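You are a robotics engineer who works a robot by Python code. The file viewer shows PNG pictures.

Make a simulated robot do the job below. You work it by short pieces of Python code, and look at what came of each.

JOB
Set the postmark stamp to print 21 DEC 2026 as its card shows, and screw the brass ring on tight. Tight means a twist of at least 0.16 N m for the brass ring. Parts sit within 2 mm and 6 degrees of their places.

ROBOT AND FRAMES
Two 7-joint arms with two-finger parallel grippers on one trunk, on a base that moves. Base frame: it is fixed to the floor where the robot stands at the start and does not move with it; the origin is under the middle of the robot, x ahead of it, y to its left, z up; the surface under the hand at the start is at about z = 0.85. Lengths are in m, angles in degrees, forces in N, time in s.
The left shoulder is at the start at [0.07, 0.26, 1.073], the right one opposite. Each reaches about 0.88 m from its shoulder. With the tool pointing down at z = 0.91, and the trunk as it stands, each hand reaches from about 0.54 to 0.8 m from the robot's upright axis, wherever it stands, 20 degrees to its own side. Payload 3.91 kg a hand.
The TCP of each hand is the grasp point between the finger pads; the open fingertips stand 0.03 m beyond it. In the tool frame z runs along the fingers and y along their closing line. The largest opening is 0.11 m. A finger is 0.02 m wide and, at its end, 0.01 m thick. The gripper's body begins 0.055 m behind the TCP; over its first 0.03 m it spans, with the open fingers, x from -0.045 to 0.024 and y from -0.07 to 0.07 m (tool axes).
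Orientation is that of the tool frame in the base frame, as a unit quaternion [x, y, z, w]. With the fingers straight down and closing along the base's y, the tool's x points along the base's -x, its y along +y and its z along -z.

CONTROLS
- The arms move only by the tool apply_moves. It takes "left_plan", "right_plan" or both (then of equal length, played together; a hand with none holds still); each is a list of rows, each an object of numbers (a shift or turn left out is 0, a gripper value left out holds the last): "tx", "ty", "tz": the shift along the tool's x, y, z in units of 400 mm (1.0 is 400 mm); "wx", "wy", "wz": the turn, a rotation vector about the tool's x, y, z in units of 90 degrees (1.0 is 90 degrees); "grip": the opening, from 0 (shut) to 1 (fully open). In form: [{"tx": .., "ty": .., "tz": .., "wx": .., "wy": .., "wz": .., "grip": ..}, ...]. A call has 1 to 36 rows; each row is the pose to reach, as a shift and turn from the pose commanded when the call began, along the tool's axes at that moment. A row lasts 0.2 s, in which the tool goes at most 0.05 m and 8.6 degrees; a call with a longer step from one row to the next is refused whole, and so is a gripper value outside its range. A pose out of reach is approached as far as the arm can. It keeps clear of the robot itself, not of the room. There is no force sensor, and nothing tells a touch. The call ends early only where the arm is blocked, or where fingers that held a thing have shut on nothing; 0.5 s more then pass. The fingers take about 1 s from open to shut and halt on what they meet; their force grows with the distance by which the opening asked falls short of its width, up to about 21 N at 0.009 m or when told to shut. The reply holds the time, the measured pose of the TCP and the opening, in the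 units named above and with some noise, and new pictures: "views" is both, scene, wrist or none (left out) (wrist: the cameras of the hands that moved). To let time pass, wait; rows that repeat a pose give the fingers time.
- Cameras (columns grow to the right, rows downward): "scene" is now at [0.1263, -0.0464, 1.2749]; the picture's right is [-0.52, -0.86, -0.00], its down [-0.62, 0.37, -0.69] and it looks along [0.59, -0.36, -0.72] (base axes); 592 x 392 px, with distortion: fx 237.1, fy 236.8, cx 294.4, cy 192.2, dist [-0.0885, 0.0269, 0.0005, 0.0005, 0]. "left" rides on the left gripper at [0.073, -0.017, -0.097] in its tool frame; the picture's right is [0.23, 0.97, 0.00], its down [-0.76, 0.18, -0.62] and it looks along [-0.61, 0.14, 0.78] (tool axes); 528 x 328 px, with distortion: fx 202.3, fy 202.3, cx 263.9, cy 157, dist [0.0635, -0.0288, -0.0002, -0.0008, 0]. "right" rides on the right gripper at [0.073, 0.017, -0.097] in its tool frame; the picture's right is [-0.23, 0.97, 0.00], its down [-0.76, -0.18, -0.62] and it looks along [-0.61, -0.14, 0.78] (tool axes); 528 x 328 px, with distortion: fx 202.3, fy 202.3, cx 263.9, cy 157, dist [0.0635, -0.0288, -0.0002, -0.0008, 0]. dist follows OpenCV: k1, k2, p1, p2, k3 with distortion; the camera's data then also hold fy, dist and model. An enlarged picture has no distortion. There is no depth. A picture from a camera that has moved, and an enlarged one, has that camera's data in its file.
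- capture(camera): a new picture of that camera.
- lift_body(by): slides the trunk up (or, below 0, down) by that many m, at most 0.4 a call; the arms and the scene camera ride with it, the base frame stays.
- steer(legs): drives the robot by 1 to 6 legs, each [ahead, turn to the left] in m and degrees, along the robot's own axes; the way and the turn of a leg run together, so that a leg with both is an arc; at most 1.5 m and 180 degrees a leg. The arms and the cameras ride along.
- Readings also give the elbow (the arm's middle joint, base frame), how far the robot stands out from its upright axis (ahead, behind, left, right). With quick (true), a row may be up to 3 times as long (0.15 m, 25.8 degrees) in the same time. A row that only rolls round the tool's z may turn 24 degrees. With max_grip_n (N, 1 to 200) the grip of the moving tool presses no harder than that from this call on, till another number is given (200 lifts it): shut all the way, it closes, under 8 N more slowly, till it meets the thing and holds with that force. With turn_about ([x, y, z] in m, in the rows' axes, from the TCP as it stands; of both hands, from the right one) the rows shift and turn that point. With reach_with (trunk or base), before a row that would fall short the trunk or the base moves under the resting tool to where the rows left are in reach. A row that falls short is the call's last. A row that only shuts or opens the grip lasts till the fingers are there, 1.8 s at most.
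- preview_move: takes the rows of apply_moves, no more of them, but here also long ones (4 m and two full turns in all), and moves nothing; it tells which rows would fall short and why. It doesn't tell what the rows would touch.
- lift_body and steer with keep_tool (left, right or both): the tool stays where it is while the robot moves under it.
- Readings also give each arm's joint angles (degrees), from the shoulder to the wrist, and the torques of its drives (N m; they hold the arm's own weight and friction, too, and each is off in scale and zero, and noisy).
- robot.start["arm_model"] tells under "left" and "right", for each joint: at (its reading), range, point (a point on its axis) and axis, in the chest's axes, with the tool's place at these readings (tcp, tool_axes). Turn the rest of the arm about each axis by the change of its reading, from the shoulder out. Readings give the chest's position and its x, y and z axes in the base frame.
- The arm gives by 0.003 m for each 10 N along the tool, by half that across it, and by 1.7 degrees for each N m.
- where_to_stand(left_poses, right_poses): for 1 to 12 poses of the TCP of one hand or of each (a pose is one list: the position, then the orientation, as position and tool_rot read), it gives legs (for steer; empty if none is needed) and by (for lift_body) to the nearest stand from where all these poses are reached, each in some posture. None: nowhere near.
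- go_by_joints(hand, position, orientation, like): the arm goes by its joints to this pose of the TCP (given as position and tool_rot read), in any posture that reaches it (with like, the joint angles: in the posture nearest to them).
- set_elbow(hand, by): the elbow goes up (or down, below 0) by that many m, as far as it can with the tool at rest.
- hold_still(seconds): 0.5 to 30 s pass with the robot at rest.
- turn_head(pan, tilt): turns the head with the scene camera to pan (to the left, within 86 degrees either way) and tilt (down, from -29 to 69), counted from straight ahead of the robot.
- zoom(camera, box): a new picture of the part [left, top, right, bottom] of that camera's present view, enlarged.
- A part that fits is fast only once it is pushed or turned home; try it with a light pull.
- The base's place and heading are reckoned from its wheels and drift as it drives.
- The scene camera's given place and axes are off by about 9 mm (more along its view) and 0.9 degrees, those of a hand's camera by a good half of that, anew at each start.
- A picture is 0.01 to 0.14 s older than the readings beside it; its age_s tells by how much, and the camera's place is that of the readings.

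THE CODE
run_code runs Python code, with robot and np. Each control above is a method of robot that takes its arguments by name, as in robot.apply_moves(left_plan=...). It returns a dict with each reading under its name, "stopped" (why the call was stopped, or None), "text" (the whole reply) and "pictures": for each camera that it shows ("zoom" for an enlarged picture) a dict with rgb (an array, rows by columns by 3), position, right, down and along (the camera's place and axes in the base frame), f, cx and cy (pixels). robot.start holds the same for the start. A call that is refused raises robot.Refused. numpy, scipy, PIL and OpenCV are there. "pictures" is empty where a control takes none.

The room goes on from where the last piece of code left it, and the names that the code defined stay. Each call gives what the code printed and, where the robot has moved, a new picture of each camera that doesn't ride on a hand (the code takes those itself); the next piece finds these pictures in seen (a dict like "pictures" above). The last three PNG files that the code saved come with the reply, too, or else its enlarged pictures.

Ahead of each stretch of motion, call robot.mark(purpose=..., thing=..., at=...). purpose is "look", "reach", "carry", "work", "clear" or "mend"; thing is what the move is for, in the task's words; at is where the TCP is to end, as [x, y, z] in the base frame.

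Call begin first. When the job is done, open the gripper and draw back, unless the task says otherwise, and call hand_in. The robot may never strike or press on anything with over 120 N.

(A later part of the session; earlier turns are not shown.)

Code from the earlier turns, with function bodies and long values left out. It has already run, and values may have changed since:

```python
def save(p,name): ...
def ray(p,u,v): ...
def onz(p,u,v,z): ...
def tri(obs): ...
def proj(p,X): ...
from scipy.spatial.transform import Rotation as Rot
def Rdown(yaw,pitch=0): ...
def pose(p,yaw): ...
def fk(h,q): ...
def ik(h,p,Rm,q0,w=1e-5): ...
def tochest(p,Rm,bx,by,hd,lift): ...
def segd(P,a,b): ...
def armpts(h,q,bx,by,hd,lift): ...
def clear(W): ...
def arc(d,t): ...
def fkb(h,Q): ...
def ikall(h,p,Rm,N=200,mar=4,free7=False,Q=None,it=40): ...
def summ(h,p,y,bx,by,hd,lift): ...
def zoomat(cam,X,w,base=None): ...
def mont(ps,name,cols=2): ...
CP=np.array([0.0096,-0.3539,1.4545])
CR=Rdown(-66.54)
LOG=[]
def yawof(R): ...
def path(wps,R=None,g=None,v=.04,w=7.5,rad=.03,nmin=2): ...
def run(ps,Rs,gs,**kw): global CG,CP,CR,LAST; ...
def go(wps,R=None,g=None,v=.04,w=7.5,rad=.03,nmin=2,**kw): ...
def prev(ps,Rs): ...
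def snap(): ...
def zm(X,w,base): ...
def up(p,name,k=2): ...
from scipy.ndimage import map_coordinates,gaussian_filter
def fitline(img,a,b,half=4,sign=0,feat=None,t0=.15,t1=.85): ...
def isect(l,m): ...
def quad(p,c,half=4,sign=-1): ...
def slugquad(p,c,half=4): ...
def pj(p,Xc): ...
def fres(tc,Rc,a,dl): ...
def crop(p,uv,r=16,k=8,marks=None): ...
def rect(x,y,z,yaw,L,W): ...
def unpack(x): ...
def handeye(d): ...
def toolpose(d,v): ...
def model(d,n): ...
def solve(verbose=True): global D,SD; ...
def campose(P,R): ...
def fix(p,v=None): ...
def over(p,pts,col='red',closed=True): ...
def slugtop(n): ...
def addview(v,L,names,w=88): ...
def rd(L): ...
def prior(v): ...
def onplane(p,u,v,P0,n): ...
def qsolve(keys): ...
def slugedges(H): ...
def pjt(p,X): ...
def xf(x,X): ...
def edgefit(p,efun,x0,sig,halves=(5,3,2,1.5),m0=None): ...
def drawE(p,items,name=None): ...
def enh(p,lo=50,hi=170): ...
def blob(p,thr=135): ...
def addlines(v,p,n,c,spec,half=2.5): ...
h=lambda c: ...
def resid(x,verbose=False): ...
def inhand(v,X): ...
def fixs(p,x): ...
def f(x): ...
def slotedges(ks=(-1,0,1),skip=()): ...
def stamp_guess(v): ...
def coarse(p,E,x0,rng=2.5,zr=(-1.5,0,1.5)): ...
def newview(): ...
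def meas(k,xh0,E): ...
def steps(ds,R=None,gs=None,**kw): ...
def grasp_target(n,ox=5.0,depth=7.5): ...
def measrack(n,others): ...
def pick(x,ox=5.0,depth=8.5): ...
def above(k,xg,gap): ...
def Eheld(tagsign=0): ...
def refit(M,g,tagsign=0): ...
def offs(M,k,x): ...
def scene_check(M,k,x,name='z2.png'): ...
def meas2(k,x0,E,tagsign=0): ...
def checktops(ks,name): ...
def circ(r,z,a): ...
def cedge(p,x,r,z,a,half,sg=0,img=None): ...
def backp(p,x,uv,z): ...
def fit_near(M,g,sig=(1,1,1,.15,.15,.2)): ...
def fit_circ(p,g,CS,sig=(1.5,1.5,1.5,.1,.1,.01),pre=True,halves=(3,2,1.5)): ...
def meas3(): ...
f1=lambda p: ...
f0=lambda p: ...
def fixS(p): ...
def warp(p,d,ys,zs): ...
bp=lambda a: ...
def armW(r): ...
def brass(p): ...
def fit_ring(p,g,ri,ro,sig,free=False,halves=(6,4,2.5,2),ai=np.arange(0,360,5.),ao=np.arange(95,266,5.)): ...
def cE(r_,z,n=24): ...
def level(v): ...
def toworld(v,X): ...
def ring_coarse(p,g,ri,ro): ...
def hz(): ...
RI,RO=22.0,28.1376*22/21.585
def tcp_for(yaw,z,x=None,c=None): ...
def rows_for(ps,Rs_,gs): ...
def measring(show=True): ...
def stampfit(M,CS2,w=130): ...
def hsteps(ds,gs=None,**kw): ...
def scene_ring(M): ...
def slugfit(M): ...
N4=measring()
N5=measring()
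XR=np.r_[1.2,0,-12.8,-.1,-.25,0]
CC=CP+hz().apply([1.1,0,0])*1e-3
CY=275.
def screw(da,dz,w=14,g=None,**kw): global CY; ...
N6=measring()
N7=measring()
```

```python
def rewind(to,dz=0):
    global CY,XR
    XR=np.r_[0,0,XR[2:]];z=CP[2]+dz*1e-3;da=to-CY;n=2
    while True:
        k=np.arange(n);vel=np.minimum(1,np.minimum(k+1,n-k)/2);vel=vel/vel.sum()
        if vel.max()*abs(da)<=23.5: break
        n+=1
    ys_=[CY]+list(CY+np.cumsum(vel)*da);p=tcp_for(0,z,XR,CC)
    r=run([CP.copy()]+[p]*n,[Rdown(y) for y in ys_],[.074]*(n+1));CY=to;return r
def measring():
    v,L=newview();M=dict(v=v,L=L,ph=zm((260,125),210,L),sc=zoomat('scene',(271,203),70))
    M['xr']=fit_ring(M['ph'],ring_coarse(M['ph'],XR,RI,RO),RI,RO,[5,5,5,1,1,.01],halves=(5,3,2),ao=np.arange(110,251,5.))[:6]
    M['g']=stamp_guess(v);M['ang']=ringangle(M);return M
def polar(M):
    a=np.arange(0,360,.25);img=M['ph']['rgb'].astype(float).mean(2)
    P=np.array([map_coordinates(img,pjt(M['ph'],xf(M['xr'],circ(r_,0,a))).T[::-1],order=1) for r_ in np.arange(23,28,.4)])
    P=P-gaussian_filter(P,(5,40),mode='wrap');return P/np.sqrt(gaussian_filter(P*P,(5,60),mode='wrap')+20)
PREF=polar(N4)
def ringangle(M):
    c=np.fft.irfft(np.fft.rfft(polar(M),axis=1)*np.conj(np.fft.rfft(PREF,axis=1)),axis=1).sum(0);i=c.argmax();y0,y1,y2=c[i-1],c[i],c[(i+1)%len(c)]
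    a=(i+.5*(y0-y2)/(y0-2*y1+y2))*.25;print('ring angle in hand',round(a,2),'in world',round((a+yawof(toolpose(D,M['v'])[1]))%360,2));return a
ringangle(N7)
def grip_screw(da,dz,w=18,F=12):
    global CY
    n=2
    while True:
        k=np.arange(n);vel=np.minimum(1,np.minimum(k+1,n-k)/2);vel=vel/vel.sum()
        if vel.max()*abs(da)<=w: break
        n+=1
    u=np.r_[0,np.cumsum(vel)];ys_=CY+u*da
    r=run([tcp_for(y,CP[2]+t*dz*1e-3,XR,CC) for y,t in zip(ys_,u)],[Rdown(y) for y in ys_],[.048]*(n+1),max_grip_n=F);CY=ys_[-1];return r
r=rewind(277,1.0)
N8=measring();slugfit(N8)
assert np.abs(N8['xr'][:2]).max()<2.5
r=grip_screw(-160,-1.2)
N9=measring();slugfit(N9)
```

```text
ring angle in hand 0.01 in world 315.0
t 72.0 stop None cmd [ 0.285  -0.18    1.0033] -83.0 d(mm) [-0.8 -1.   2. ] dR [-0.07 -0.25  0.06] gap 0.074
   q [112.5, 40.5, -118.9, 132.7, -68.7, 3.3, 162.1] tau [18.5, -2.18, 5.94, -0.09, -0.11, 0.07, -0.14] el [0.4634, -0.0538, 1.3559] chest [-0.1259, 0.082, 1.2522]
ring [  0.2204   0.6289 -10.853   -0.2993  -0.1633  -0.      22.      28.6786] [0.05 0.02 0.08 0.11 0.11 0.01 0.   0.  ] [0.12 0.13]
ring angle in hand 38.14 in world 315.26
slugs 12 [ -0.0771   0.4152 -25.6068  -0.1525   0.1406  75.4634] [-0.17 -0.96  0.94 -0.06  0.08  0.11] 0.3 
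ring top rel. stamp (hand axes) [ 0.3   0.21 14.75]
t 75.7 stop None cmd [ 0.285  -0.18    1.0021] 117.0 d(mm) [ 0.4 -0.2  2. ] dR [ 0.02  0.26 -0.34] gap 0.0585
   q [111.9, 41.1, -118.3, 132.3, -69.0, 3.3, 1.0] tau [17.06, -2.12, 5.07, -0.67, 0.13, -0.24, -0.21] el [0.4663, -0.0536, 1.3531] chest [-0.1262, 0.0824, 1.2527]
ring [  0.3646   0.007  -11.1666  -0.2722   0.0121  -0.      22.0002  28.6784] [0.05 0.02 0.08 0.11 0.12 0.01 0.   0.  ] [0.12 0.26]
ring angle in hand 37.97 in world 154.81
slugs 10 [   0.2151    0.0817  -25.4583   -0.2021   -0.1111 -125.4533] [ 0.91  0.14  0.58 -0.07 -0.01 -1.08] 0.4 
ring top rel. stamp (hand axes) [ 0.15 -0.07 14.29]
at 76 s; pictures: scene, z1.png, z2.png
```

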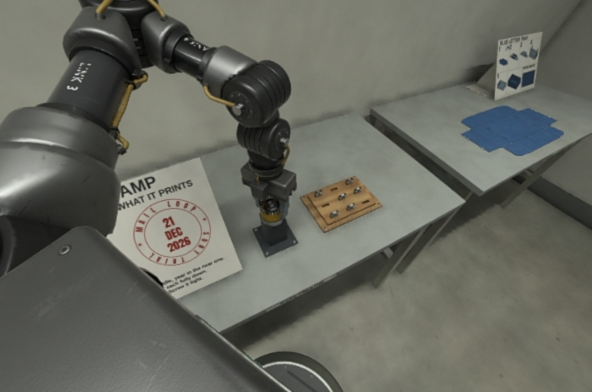

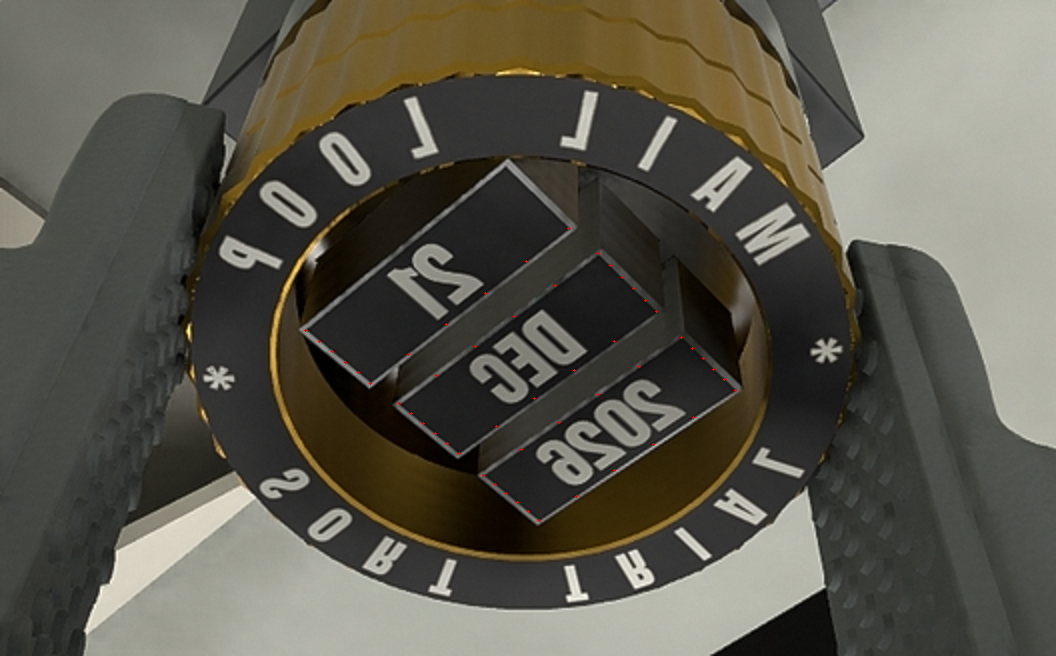

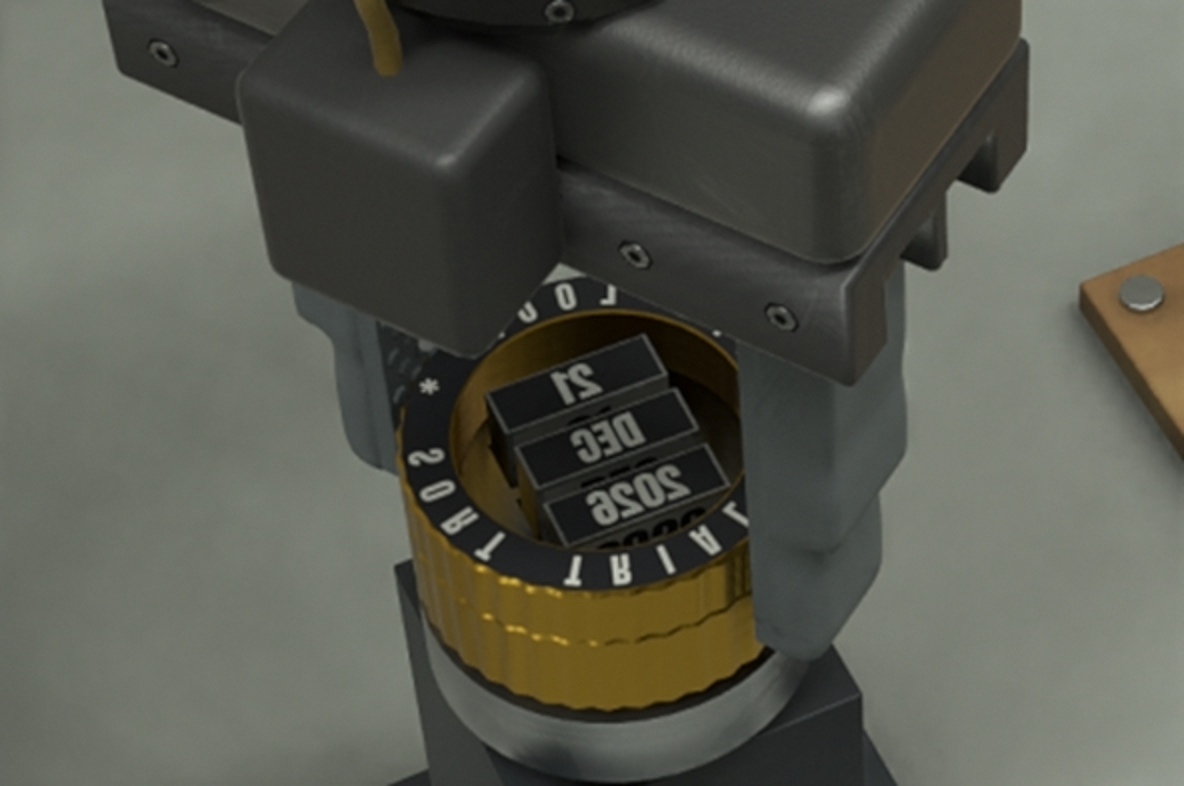

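```python
XR=np.r_[0,0,-11.,-.2,0,0]
r=screw(-163,-.5,w=18)
N10=measring();slugfit(N10)
```

```text
t 78.3 stop None cmd [ 0.285  -0.18    1.0016] -46.0 d(mm) [-1.2 -0.5  1.4] dR [ 0.02 -0.26 -0.16] gap 0.0585
   q [112.3, 40.6, -118.9, 132.6, -68.8, 3.0, -161.3] tau [17.19, -3.71, 5.53, 0.47, 0.22, 0.38, -0.17] el [0.4623, -0.0544, 1.3547] chest [-0.1255, 0.0818, 1.2523]
ring [  0.3727   0.0283 -11.1889  -0.286   -0.0037  -0.      22.      28.6786] [0.05 0.02 0.08 0.11 0.11 0.01 0.   0.  ] [0.1  0.13]
ring angle in hand 37.96 in world 351.79
slugs 12 [ -0.0043  -0.1165 -24.6553  -0.1404   0.2364  37.1757] [-0.73 -0.42  0.47 -0.05  0.11 -1.47] 0.5 
ring top rel. stamp (hand axes) [ 0.38  0.14 13.47]
at 78 s; pictures: scene, z1.png, z2.png
```

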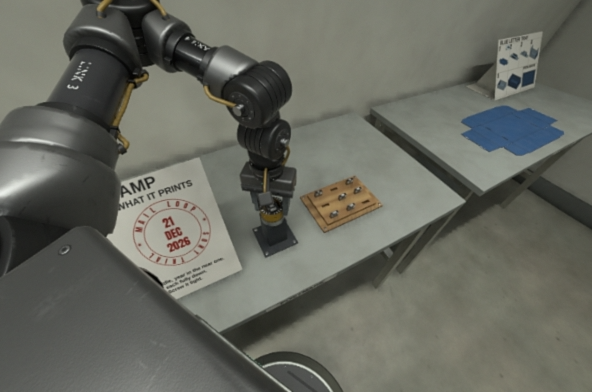

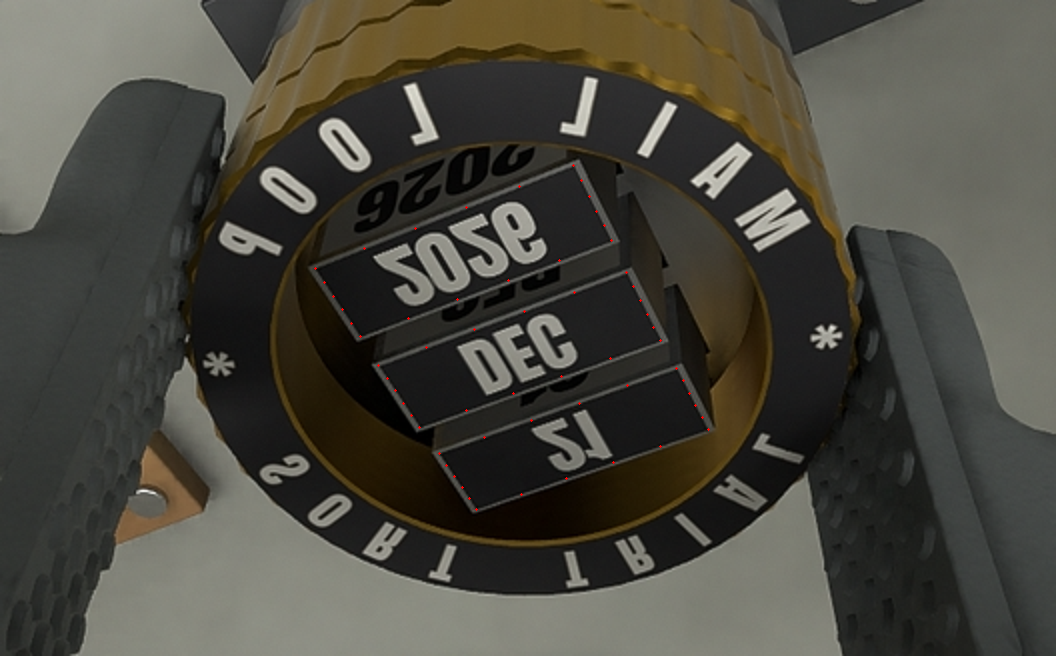

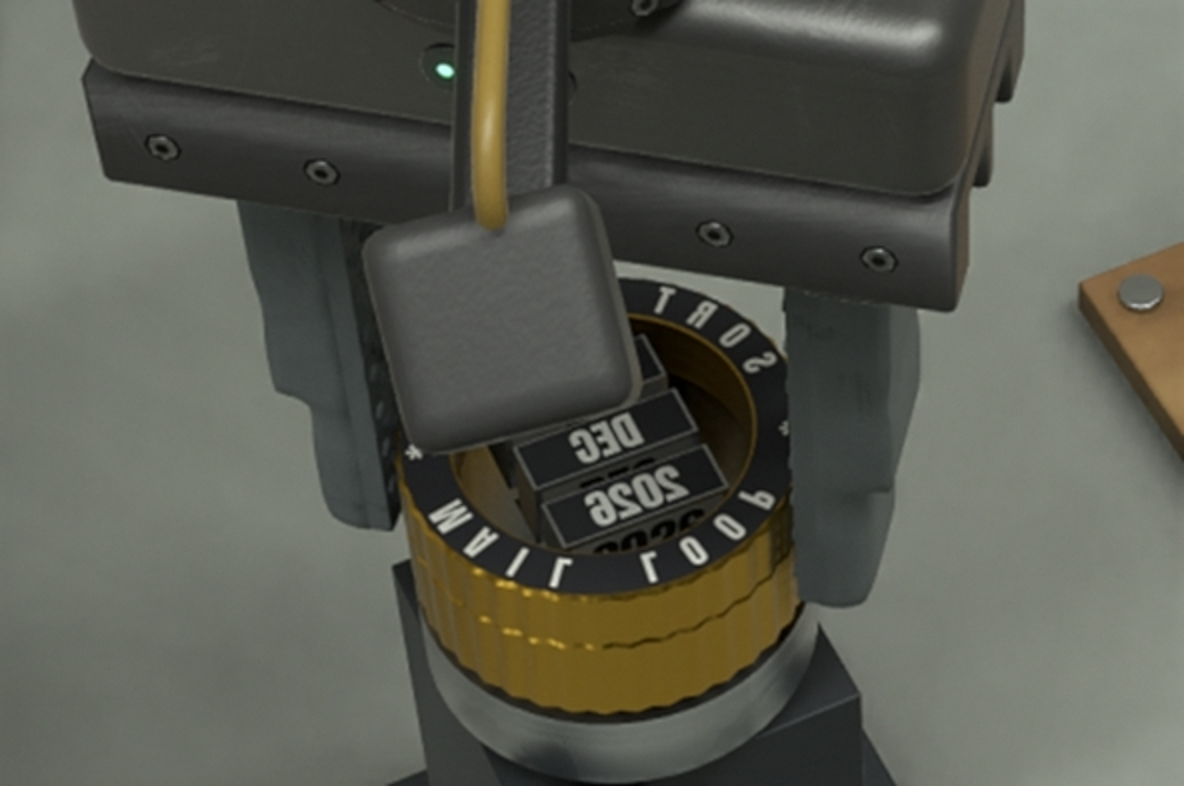

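```python
r=rewind(281,0.2)
N11=measring();slugfit(N11)
assert np.abs(N11['xr'][:2]).max()<2.5
r=grip_screw(-150,-.8)
N12=measring();slugfit(N12)
```

```text
t 82.2 stop None cmd [ 0.285  -0.18    1.0018] -79.0 d(mm) [-1.6 -0.6  0.8] dR [-0.06 -0.25  0.12] gap 0.0736
   q [112.2, 40.5, -119.1, 132.5, -68.5, 2.9, 165.9] tau [17.61, -2.2, 5.13, -0.74, -0.14, -0.03, -0.14] el [0.4623, -0.0544, 1.3547] chest [-0.1261, 0.0821, 1.2527]
ring [  0.428    0.3494 -10.9258  -0.2547  -0.1074  -0.      22.      28.6786] [0.05 0.02 0.08 0.11 0.11 0.01 0.   0.  ] [0.12 0.13]
ring angle in hand 71.04 in world 352.06
slugs 12 [  0.1094   0.1645 -24.346   -0.1447   0.1973  70.6758] [-0.1  -1.27  0.11 -0.07  0.07 -0.78] 0.3 
ring top rel. stamp (hand axes) [ 0.32  0.18 13.42]
t 85.9 stop None cmd [ 0.285 -0.18   1.001] 131.0 d(mm) [-0.8 -0.7  1.7] dR [-0.21  0.1   0.07] gap 0.0587
   q [112.1, 41.0, -118.9, 132.5, -68.6, 2.9, 15.4] tau [16.4, -2.38, 4.88, 0.98, 0.06, 0.27, -0.17] el [0.4629, -0.0506, 1.3515] chest [-0.1261, 0.0817, 1.2525]
ring [  0.907   -0.0106 -11.3668  -0.159   -0.051   -0.      22.0001  28.6785] [0.05 0.02 0.08 0.11 0.11 0.01 0.   0.  ] [0.11 0.24]
ring angle in hand 70.79 in world 201.68
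slugs 10 [   0.7978    0.0792  -24.3361   -0.0193   -0.2218 -139.7929] [ 1.66  0.71  0.5  -0.05  0.02 -1.37] 0.4 
ring top rel. stamp (hand axes) [ 0.11 -0.09 12.97]
at 86 s; pictures: scene, z1.png, z2.png
```

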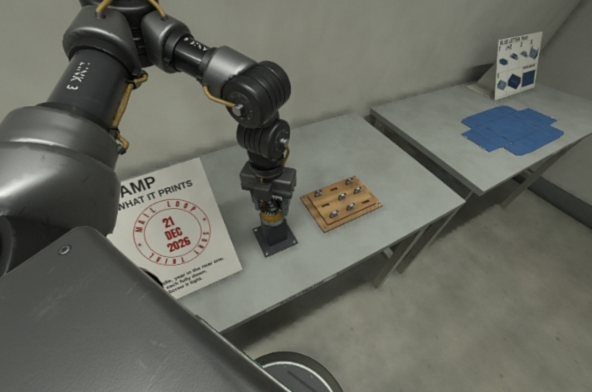

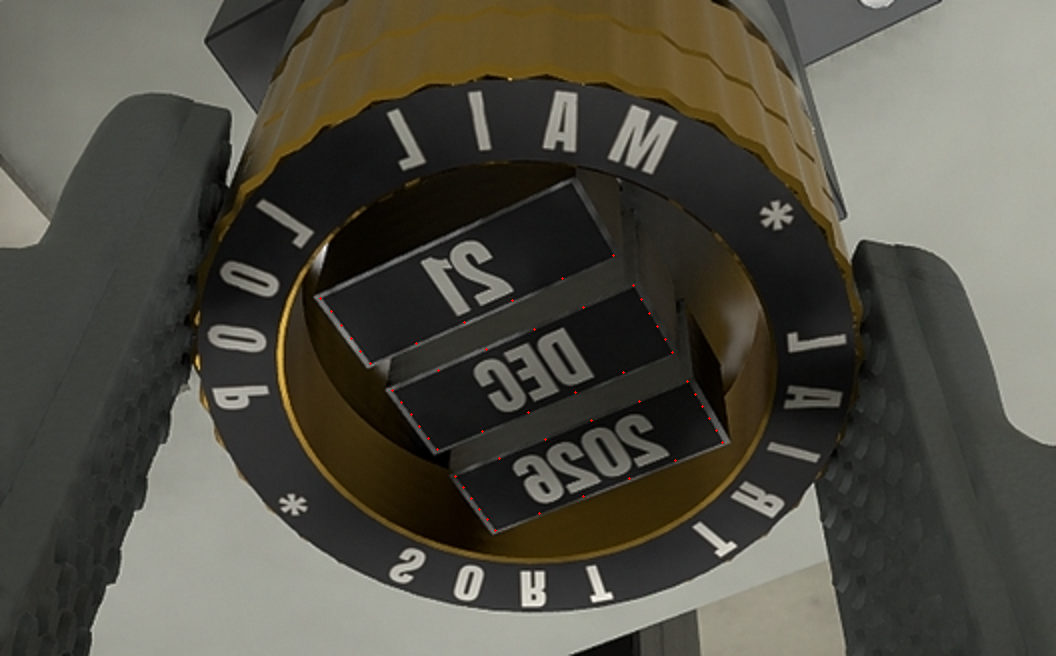

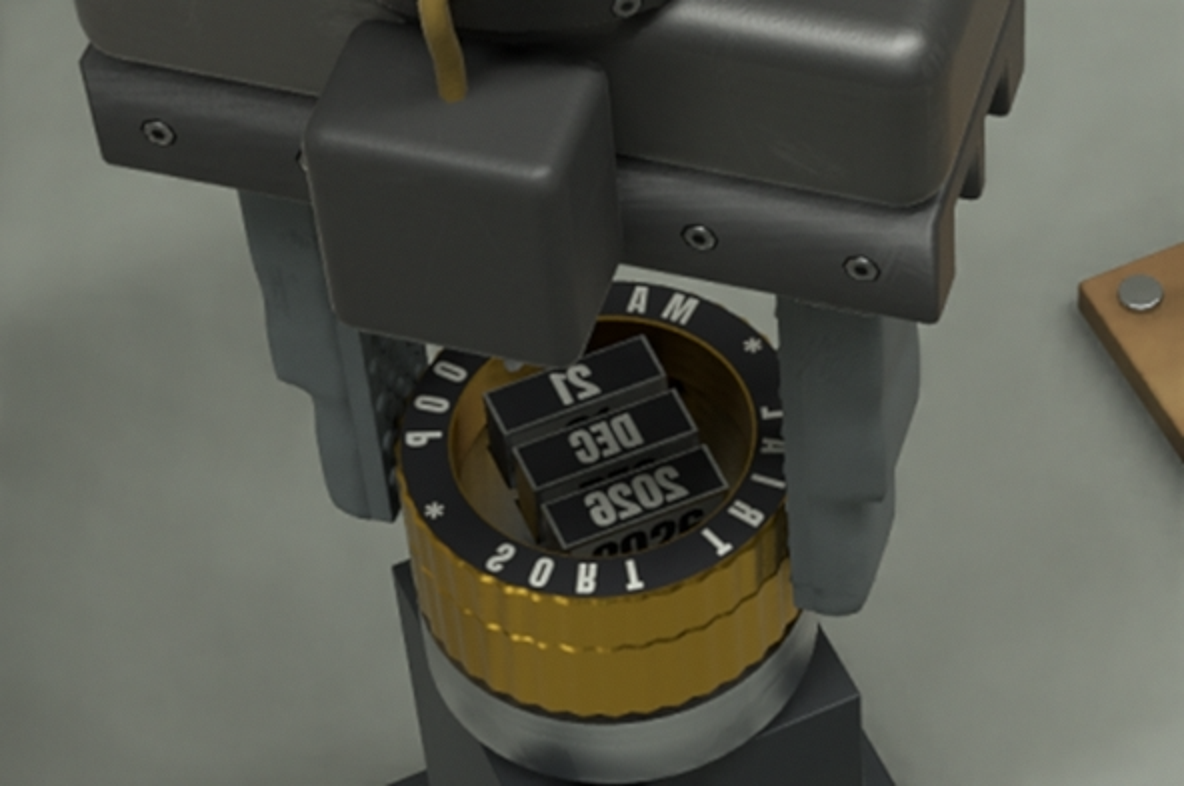

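```python
XR=np.r_[0,0,-11.3,-.2,0,0]
r=screw(-90,-.35,w=16)
N13=measring();slugfit(N13)
if r['left_joint torques'][6]>-.3 and abs(N13['ang']-N12['ang'])<1:
    r=screw(-90,-.35,w=16);N14=measring();slugfit(N14)
```

```text
t 87.7 stop None cmd [ 0.285  -0.18    1.0007] 41.0 d(mm) [-0.1 -0.9  1.4] dR [ 0.    0.   -0.04] gap 0.0587
   q [112.1, 40.7, -119.0, 132.3, -68.5, 3.0, -74.4] tau [17.94, -3.46, 5.36, -0.75, -0.11, -0.12, -0.12] el [0.4596, -0.052, 1.352] chest [-0.126, 0.0822, 1.2527]
ring [  0.8268  -0.005  -11.3276   0.0125  -0.1087  -0.      22.0001  28.6785] [0.05 0.02 0.08 0.11 0.11 0.01 0.   0.  ] [0.11 0.14]
ring angle in hand 70.98 in world 111.97
slugs 12 [  0.5058   0.0738 -23.8428  -0.0035   0.0242 -49.5645] [ 0.41  0.87 -0.06  0.06  0.04 -1.05] 0.4 
ring top rel. stamp (hand axes) [ 0.32 -0.08 12.52]
t 89.5 stop None cmd [ 0.285  -0.18    1.0003] -49.0 d(mm) [-0.1 -0.4  1.4] dR [ 0.    0.   -0.13] gap 0.0587
   q [112.1, 40.7, -119.3, 132.4, -68.3, 2.8, -164.6] tau [17.35, -3.17, 4.77, -0.12, -0.02, -0.13, -0.21] el [0.4632, -0.0528, 1.3549] chest [-0.126, 0.0837, 1.2525]
ring [  0.8237   0.006  -11.3249  -0.1158  -0.1509  -0.      22.      28.6786] [0.05 0.02 0.08 0.11 0.11 0.01 0.   0.  ] [0.11 0.13]
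ring angle in hand 70.94 in world 21.91
slugs 12 [  0.4593  -0.1209 -23.3741  -0.0414   0.077   40.5783] [-0.35  0.11  0.22 -0.05  0.1  -0.92] 0.4 
ring top rel. stamp (hand axes) [ 0.36  0.13 12.05]
at 90 s; pictures: scene, z1.png, z2.png
```

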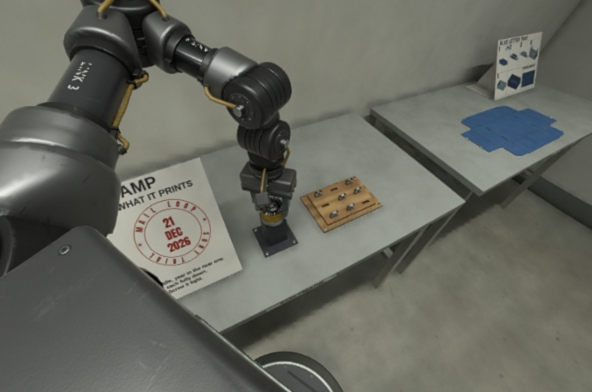

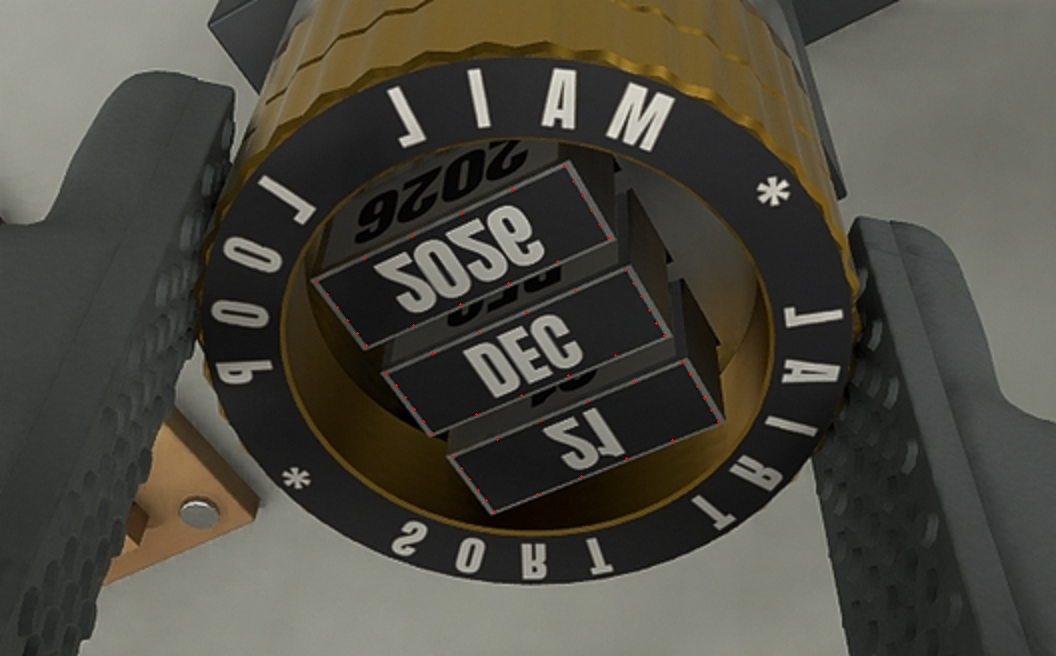

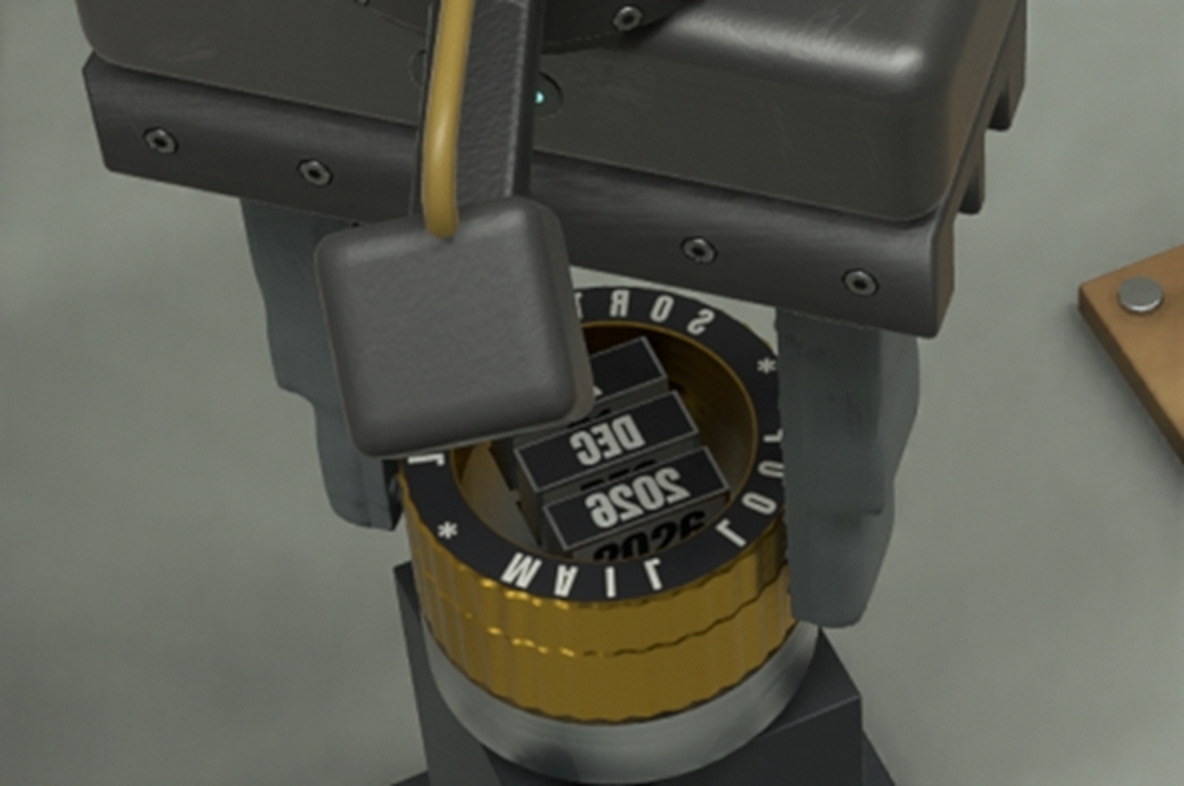

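```python
r=rewind(190,0.0)
N15=measring();slugfit(N15)
assert np.abs(N15['xr'][:2]).max()<2.5
r=grip_screw(-45,-.4,w=12)
N16=measring();slugfit(N16);a0=N16['ang']
while r['left_joint torques'][6]>-.27 and abs(N16['ang']-N15['ang'])<1 and CY>0:
    r=screw(-40,-.15,w=12);N16=measring();slugfit(N16)
```

```text
t 93.1 stop None cmd [ 0.285  -0.18    1.0003] -170.0 d(mm) [-0.8 -0.8  0.2] dR [-0.   -0.    0.21] gap 0.0735
   q [112.3, 40.5, -119.9, 132.4, -67.8, 2.6, 74.9] tau [18.44, -3.22, 5.31, -0.71, -0.13, 0.04, -0.17] el [0.4615, -0.054, 1.3562] chest [-0.1261, 0.0834, 1.2525]
ring [  0.6516   0.6384 -10.7559   0.0071  -0.3963   0.      21.9999  28.6787] [0.06 0.02 0.09 0.12 0.12 0.01 0.   0.  ] [0.12 0.35]
ring angle in hand 191.33 in world 21.56
slugs 12 [  0.3188   0.5207 -22.55     0.0927   0.0353 161.2749] [ 1.13  0.58  0.25  0.06 -0.02 -0.97] 0.3 
ring top rel. stamp (hand axes) [ 0.33  0.12 11.79]
t 95.9 stop None cmd [ 0.285  -0.18    0.9999] 145.0 d(mm) [-0.4 -1.1  0.1] dR [0.03 0.11 0.09] gap 0.0578
   q [112.1, 40.7, -119.2, 132.4, -68.3, 2.9, 29.5] tau [19.97, -3.32, 6.06, -0.39, -0.18, -0.21, 0.0] el [0.4593, -0.0542, 1.3526] chest [-0.1261, 0.0826, 1.2518]
ring [  0.292   -0.0338 -10.3111  -0.0957  -0.1384  -0.      21.9999  28.6787] [0.05 0.02 0.08 0.11 0.11 0.01 0.   0.  ] [0.1  0.23]
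ring angle in hand 191.61 in world 336.56
slugs 12 [  -0.0071    0.0552  -22.0614   -0.1599   -0.026  -153.442 ] [ 0.98  0.71  0.4  -0.08 -0.   -0.96] 0.4 
ring top rel. stamp (hand axes) [ 0.3  -0.09 11.75]
t 97.3 stop None cmd [ 0.285  -0.18    0.9998] 105.0 d(mm) [ 0.4 -0.7  1. ] dR [ 0.07  0.09 -0.05] gap 0.0578
   q [111.7, 40.8, -118.9, 132.3, -68.7, 2.8, -10.5] tau [19.68, -2.28, 6.01, -1.27, -0.03, -0.4, -0.26] el [0.4661, -0.0538, 1.3502] chest [-0.1262, 0.0818, 1.2518]
ring [  0.2553  -0.0014 -10.1777  -0.0838   0.0096  -0.      22.0002  28.6784] [0.05 0.02 0.08 0.11 0.12 0.01 0.   0.  ] [0.12 0.37]
ring angle in hand 191.6 in world 296.64
slugs 12 [   0.0212    0.1058  -22.0008   -0.1119    0.0126 -113.9165] [ 0.67  0.15  0.72 -0.03 -0.03 -1.36] 0.4 
ring top rel. stamp (hand axes) [ 0.23 -0.11 11.82]
t 98.7 stop None cmd [ 0.285  -0.18    0.9996] 65.0 d(mm) [ 0.6 -0.9  2.6] dR [ 0.    0.   -0.07] gap 0.0582
   q [111.7, 40.9, -118.6, 132.5, -68.9, 2.7, -50.4] tau [18.36, -2.3, 5.66, -0.04, 0.39, 0.27, -0.13] el [0.466, -0.0525, 1.3513] chest [-0.1247, 0.083, 1.2525]
ring [  0.1452  -0.0316 -11.4006   0.1999  -0.1098  -0.      22.0001  28.6785] [0.05 0.02 0.08 0.12 0.11 0.01 0.   0.  ] [0.12 0.24]
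ring angle in hand 208.74 in world 273.67
slugs 12 [ -0.1857   0.1004 -23.0694   0.1238   0.1909 -73.9387] [ 0.33  0.86  0.76  0.11  0.1  -1.48] 0.4 
ring top rel. stamp (hand axes) [ 0.33 -0.13 11.67]
at 99 s; pictures: scene, z1.png, z2.png
```

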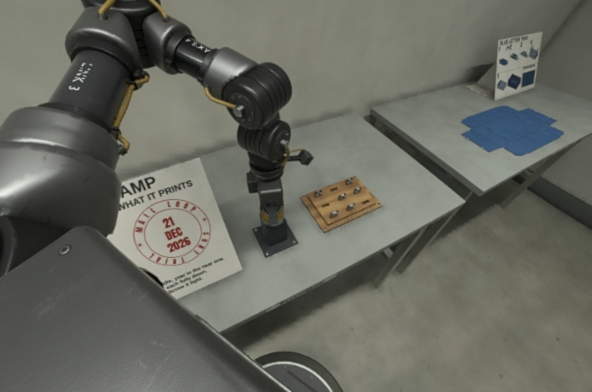

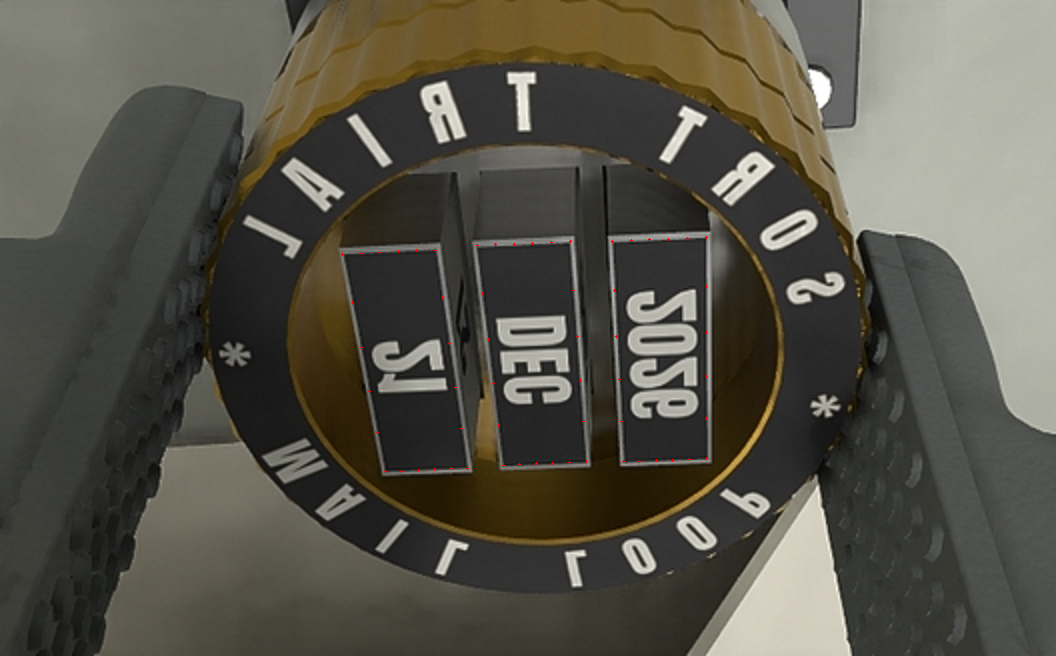

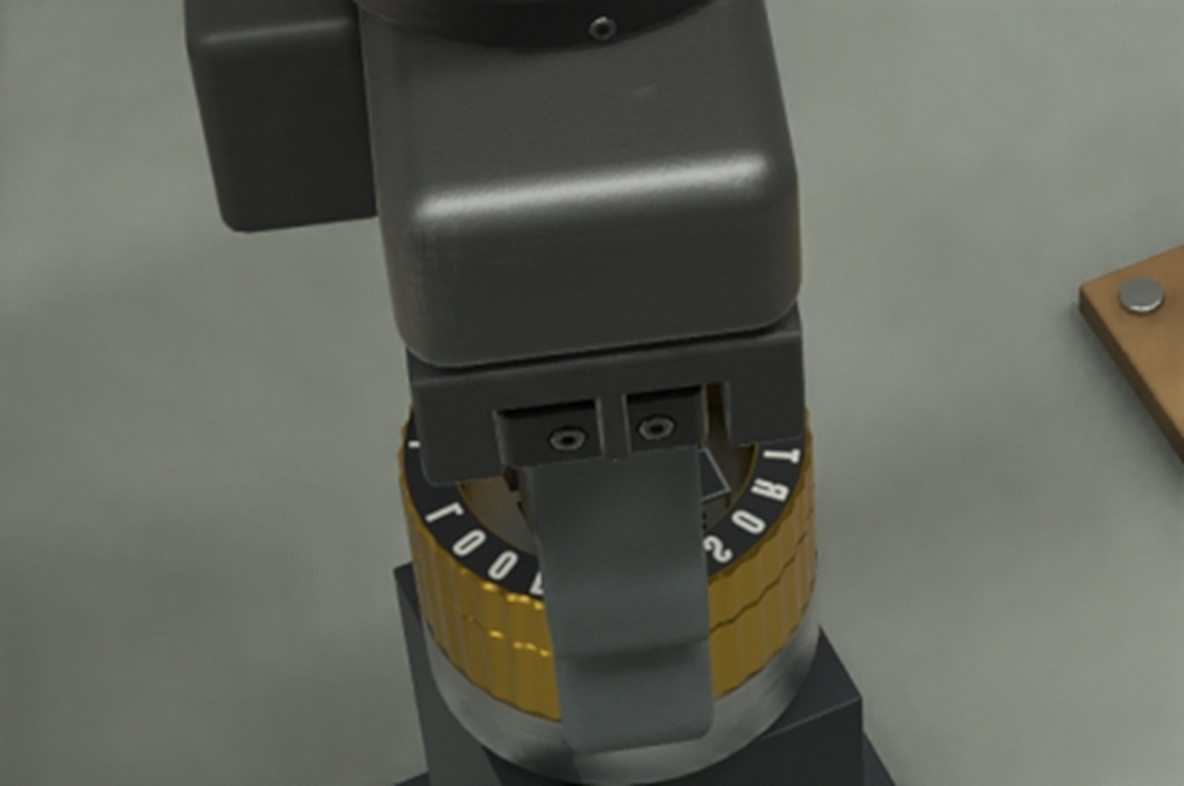

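```python
base=[l[2]['left_joint torques'][6] for l in LOG[:-3]];print('idle',np.mean(base).round(3),np.std(base).round(3))
r=screw(-1.0,0,w=.34)
N17=measring();slugfit(N17)
```

```text
idle -0.139 0.045
t 99.6 stop None cmd [ 0.285  -0.18    0.9996] 64.0 d(mm) [ 0.7 -0.7  2.6] dR [0.   0.   0.52] gap 0.0582
   q [111.7, 40.9, -118.6, 132.5, -68.9, 2.7, -50.8] tau [17.69, -2.81, 5.84, 1.02, 0.46, 0.19, -0.37] el [0.466, -0.0525, 1.3513] chest [-0.1247, 0.0831, 1.2525]
ring [ -0.1919  -0.0256 -11.4485   0.1235  -0.1532  -0.      22.0001  28.6785] [0.05 0.02 0.08 0.12 0.11 0.01 0.   0.  ] [0.12 0.24]
ring angle in hand 209.41 in world 273.84
slugs 12 [ -0.5212   0.097  -23.0849   0.1123   0.0851 -73.299 ] [-0.09  0.37  0.56  0.08  0.13 -1.34] 0.5 
ring top rel. stamp (hand axes) [ 0.33 -0.12 11.64]
at 100 s; pictures: scene, z1.png, z2.png
```

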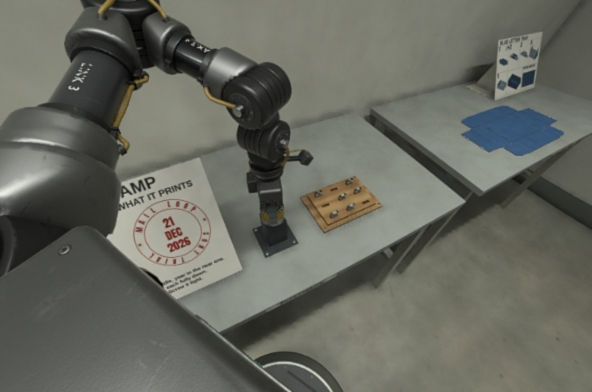

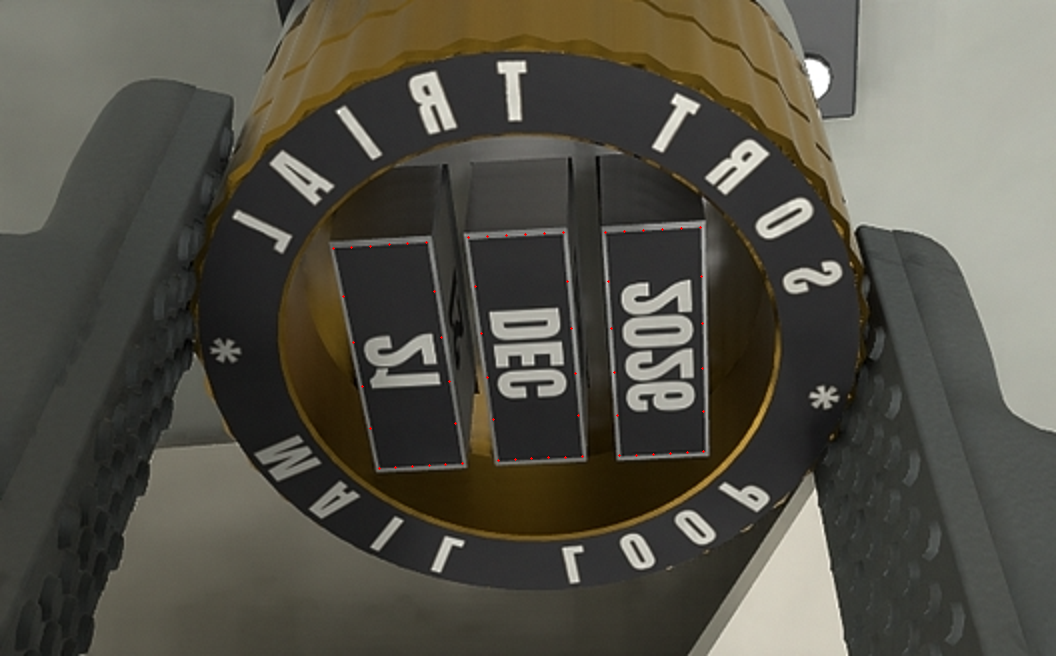

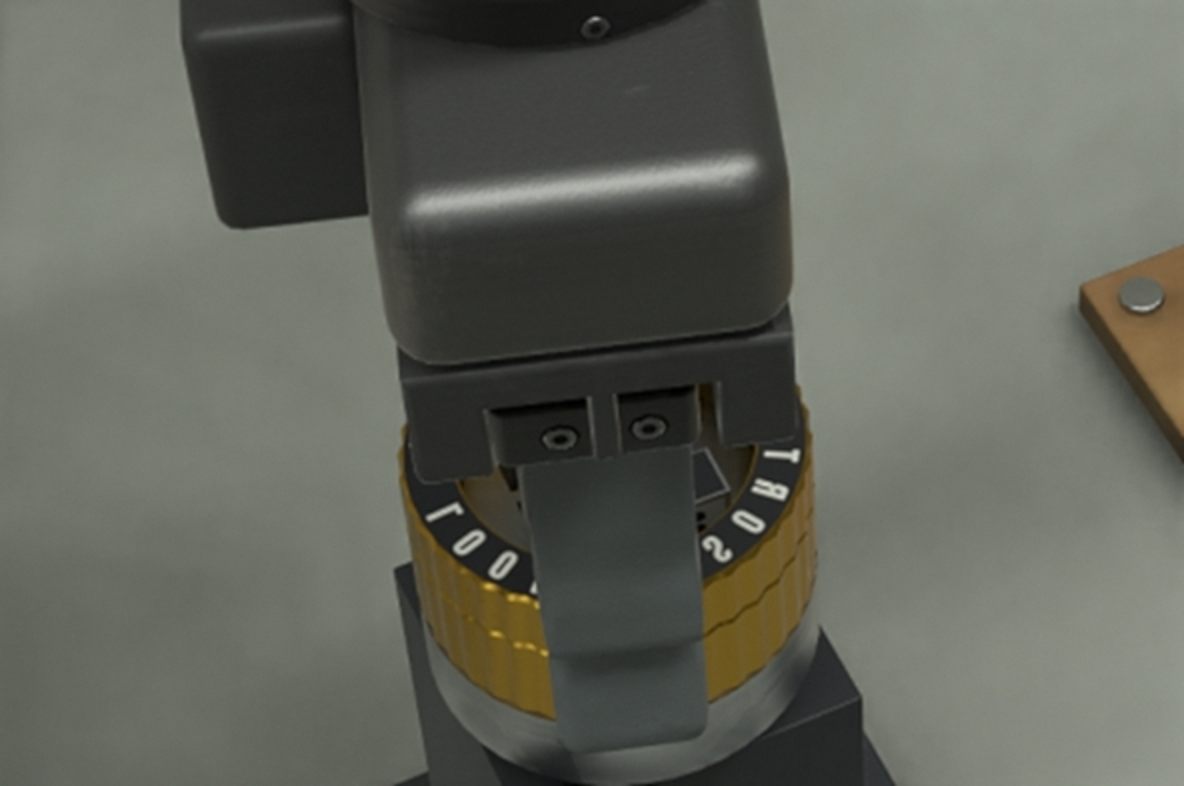

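```python
ys_=CY+np.array([0,0,-.6,-1.2,-1.8,-2.2,-2.5])
r=run([CP.copy()]*7,[Rdown(y) for y in ys_],[.046]*7,max_grip_n=20);CY=ys_[-1]
N18=measring();slugfit(N18)
print('ring rel. stamp',[round((M['ang']-M['xs'][5])%360,2) for M in (N16,N17,N18)])
```

```text
t 101.2 stop None cmd [ 0.285  -0.18    0.9996] 61.5 d(mm) [ 0.5 -1.2  2.5] dR [0.   0.   0.66] gap 0.0579
   q [111.6, 40.9, -118.5, 132.3, -68.9, 2.8, -53.2] tau [17.65, -3.64, 5.47, 0.71, 0.28, 0.2, -0.39] el [0.462, -0.0515, 1.3523] chest [-0.125, 0.0833, 1.2525]
ring [  0.3849   0.037  -11.4183   0.0449  -0.1616  -0.      22.0001  28.6785] [0.05 0.02 0.08 0.11 0.11 0.01 0.   0.  ] [0.13 0.24]
ring angle in hand 211.67 in world 273.65
slugs 12 [  0.0237   0.1539 -23.0329   0.046    0.1369 -71.0137] [ 0.42  0.28  0.71  0.09  0.12 -1.5 ] 0.4 
ring top rel. stamp (hand axes) [ 0.36 -0.12 11.61]
ring rel. stamp [np.float64(282.68), np.float64(282.71), np.float64(282.68)]
at 101 s; pictures: scene, z1.png, z2.png
```

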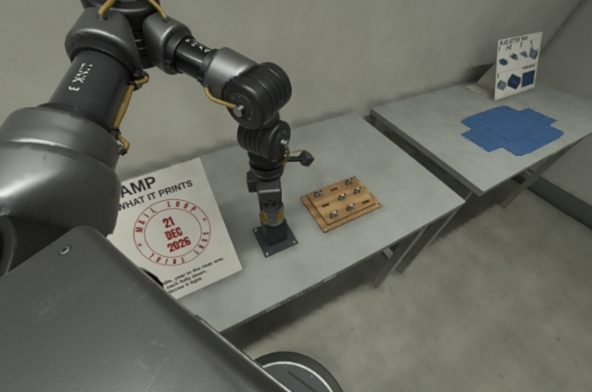

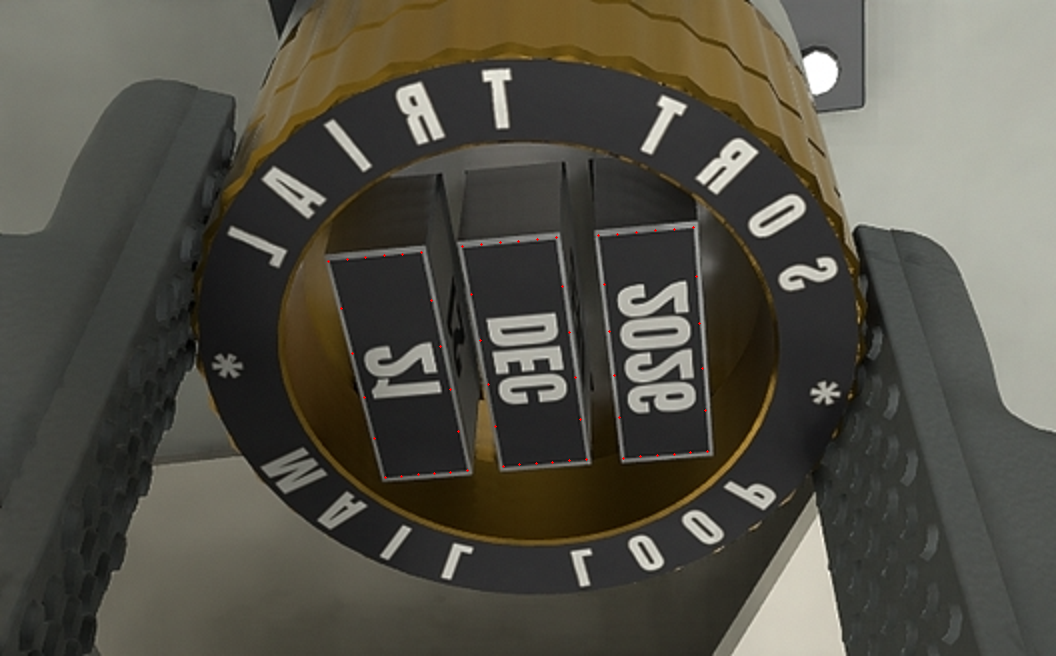

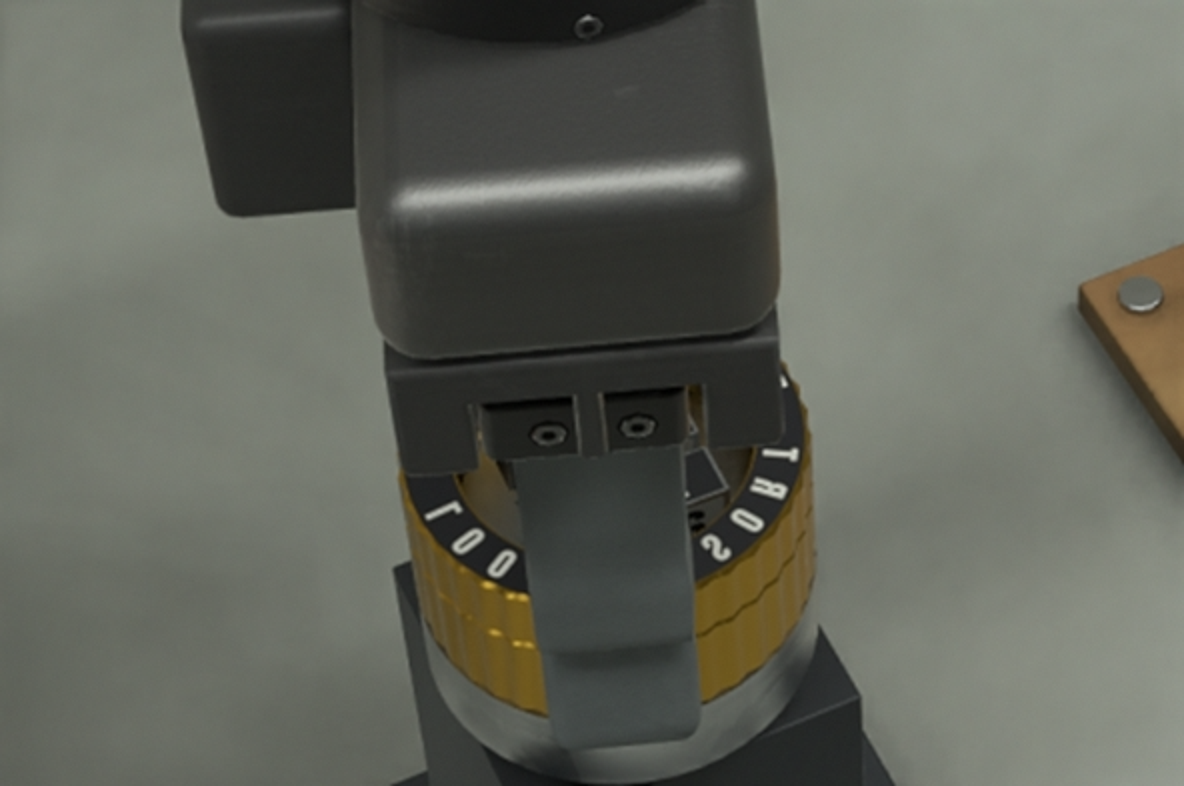

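```python
for i in range(3):
    r=robot.hold_still(seconds=.5);LAST=r
    print(r['t'],r['left_joint torques'],r['left_joint angles'][6],np.degrees((Rot.from_quat(r['left_tool_rot'])*CR.inv()).as_rotvec()).round(2),r['left_finger_gap'])
N19=measring();slugfit(N19);print(round((N19['ang']-N19['xs'][5])%360,2))
for M in (N9,N10,N12,N13,N14,N16,N17,N18,N19): print(round(yawof(M['L']['CR']),1),'hand yaw rel. stamp minus command',round((-M['xs'][5]-yawof(M['L']['CR'])+180)%360-180,2),M['L']['r']['left_joint torques'][6])
```

```text
101.7 [17.37, -3.25, 5.43, 0.64, 0.36, 0.27, -0.33] -53.2 [0.   0.   0.66] 0.0575
102.2 [17.45, -3.2, 4.93, 0.84, 0.43, 0.24, -0.36] -53.2 [0.   0.   0.66] 0.0575
102.7 [17.75, -3.65, 5.5, 0.8, 0.39, 0.33, -0.37] -53.2 [-0.06  0.1   0.6 ] 0.0575
ring [  0.2947  -0.0066 -11.3864   0.0443  -0.1626  -0.      22.0001  28.6785] [0.05 0.02 0.08 0.11 0.11 0.01 0.   0.  ] [0.12 0.25]
ring angle in hand 211.87 in world 273.79
slugs 12 [ -0.0635   0.1096 -23.0028   0.0547   0.1385 -70.8052] [ 0.34  0.27  0.74  0.1   0.12 -1.36] 0.4 
ring top rel. stamp (hand axes) [ 0.36 -0.12 11.62]
282.68
117.0 hand yaw rel. stamp minus command 8.45 -0.21
-46.0 hand yaw rel. stamp minus command 8.82 -0.17
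131.0 hand yaw rel. stamp minus command 8.79 -0.17
41.0 hand yaw rel. stamp minus command 8.56 -0.12
-49.0 hand yaw rel. stamp minus command 8.42 -0.21
65.0 hand yaw rel. stamp minus command 8.94 -0.13
64.0 hand yaw rel. stamp minus command 9.3 -0.37
61.5 hand yaw rel. stamp minus command 9.51 -0.39
61.5 hand yaw rel. stamp minus command 9.31 -0.37
at 103 s; pictures: scene, z1.png, z2.png
```

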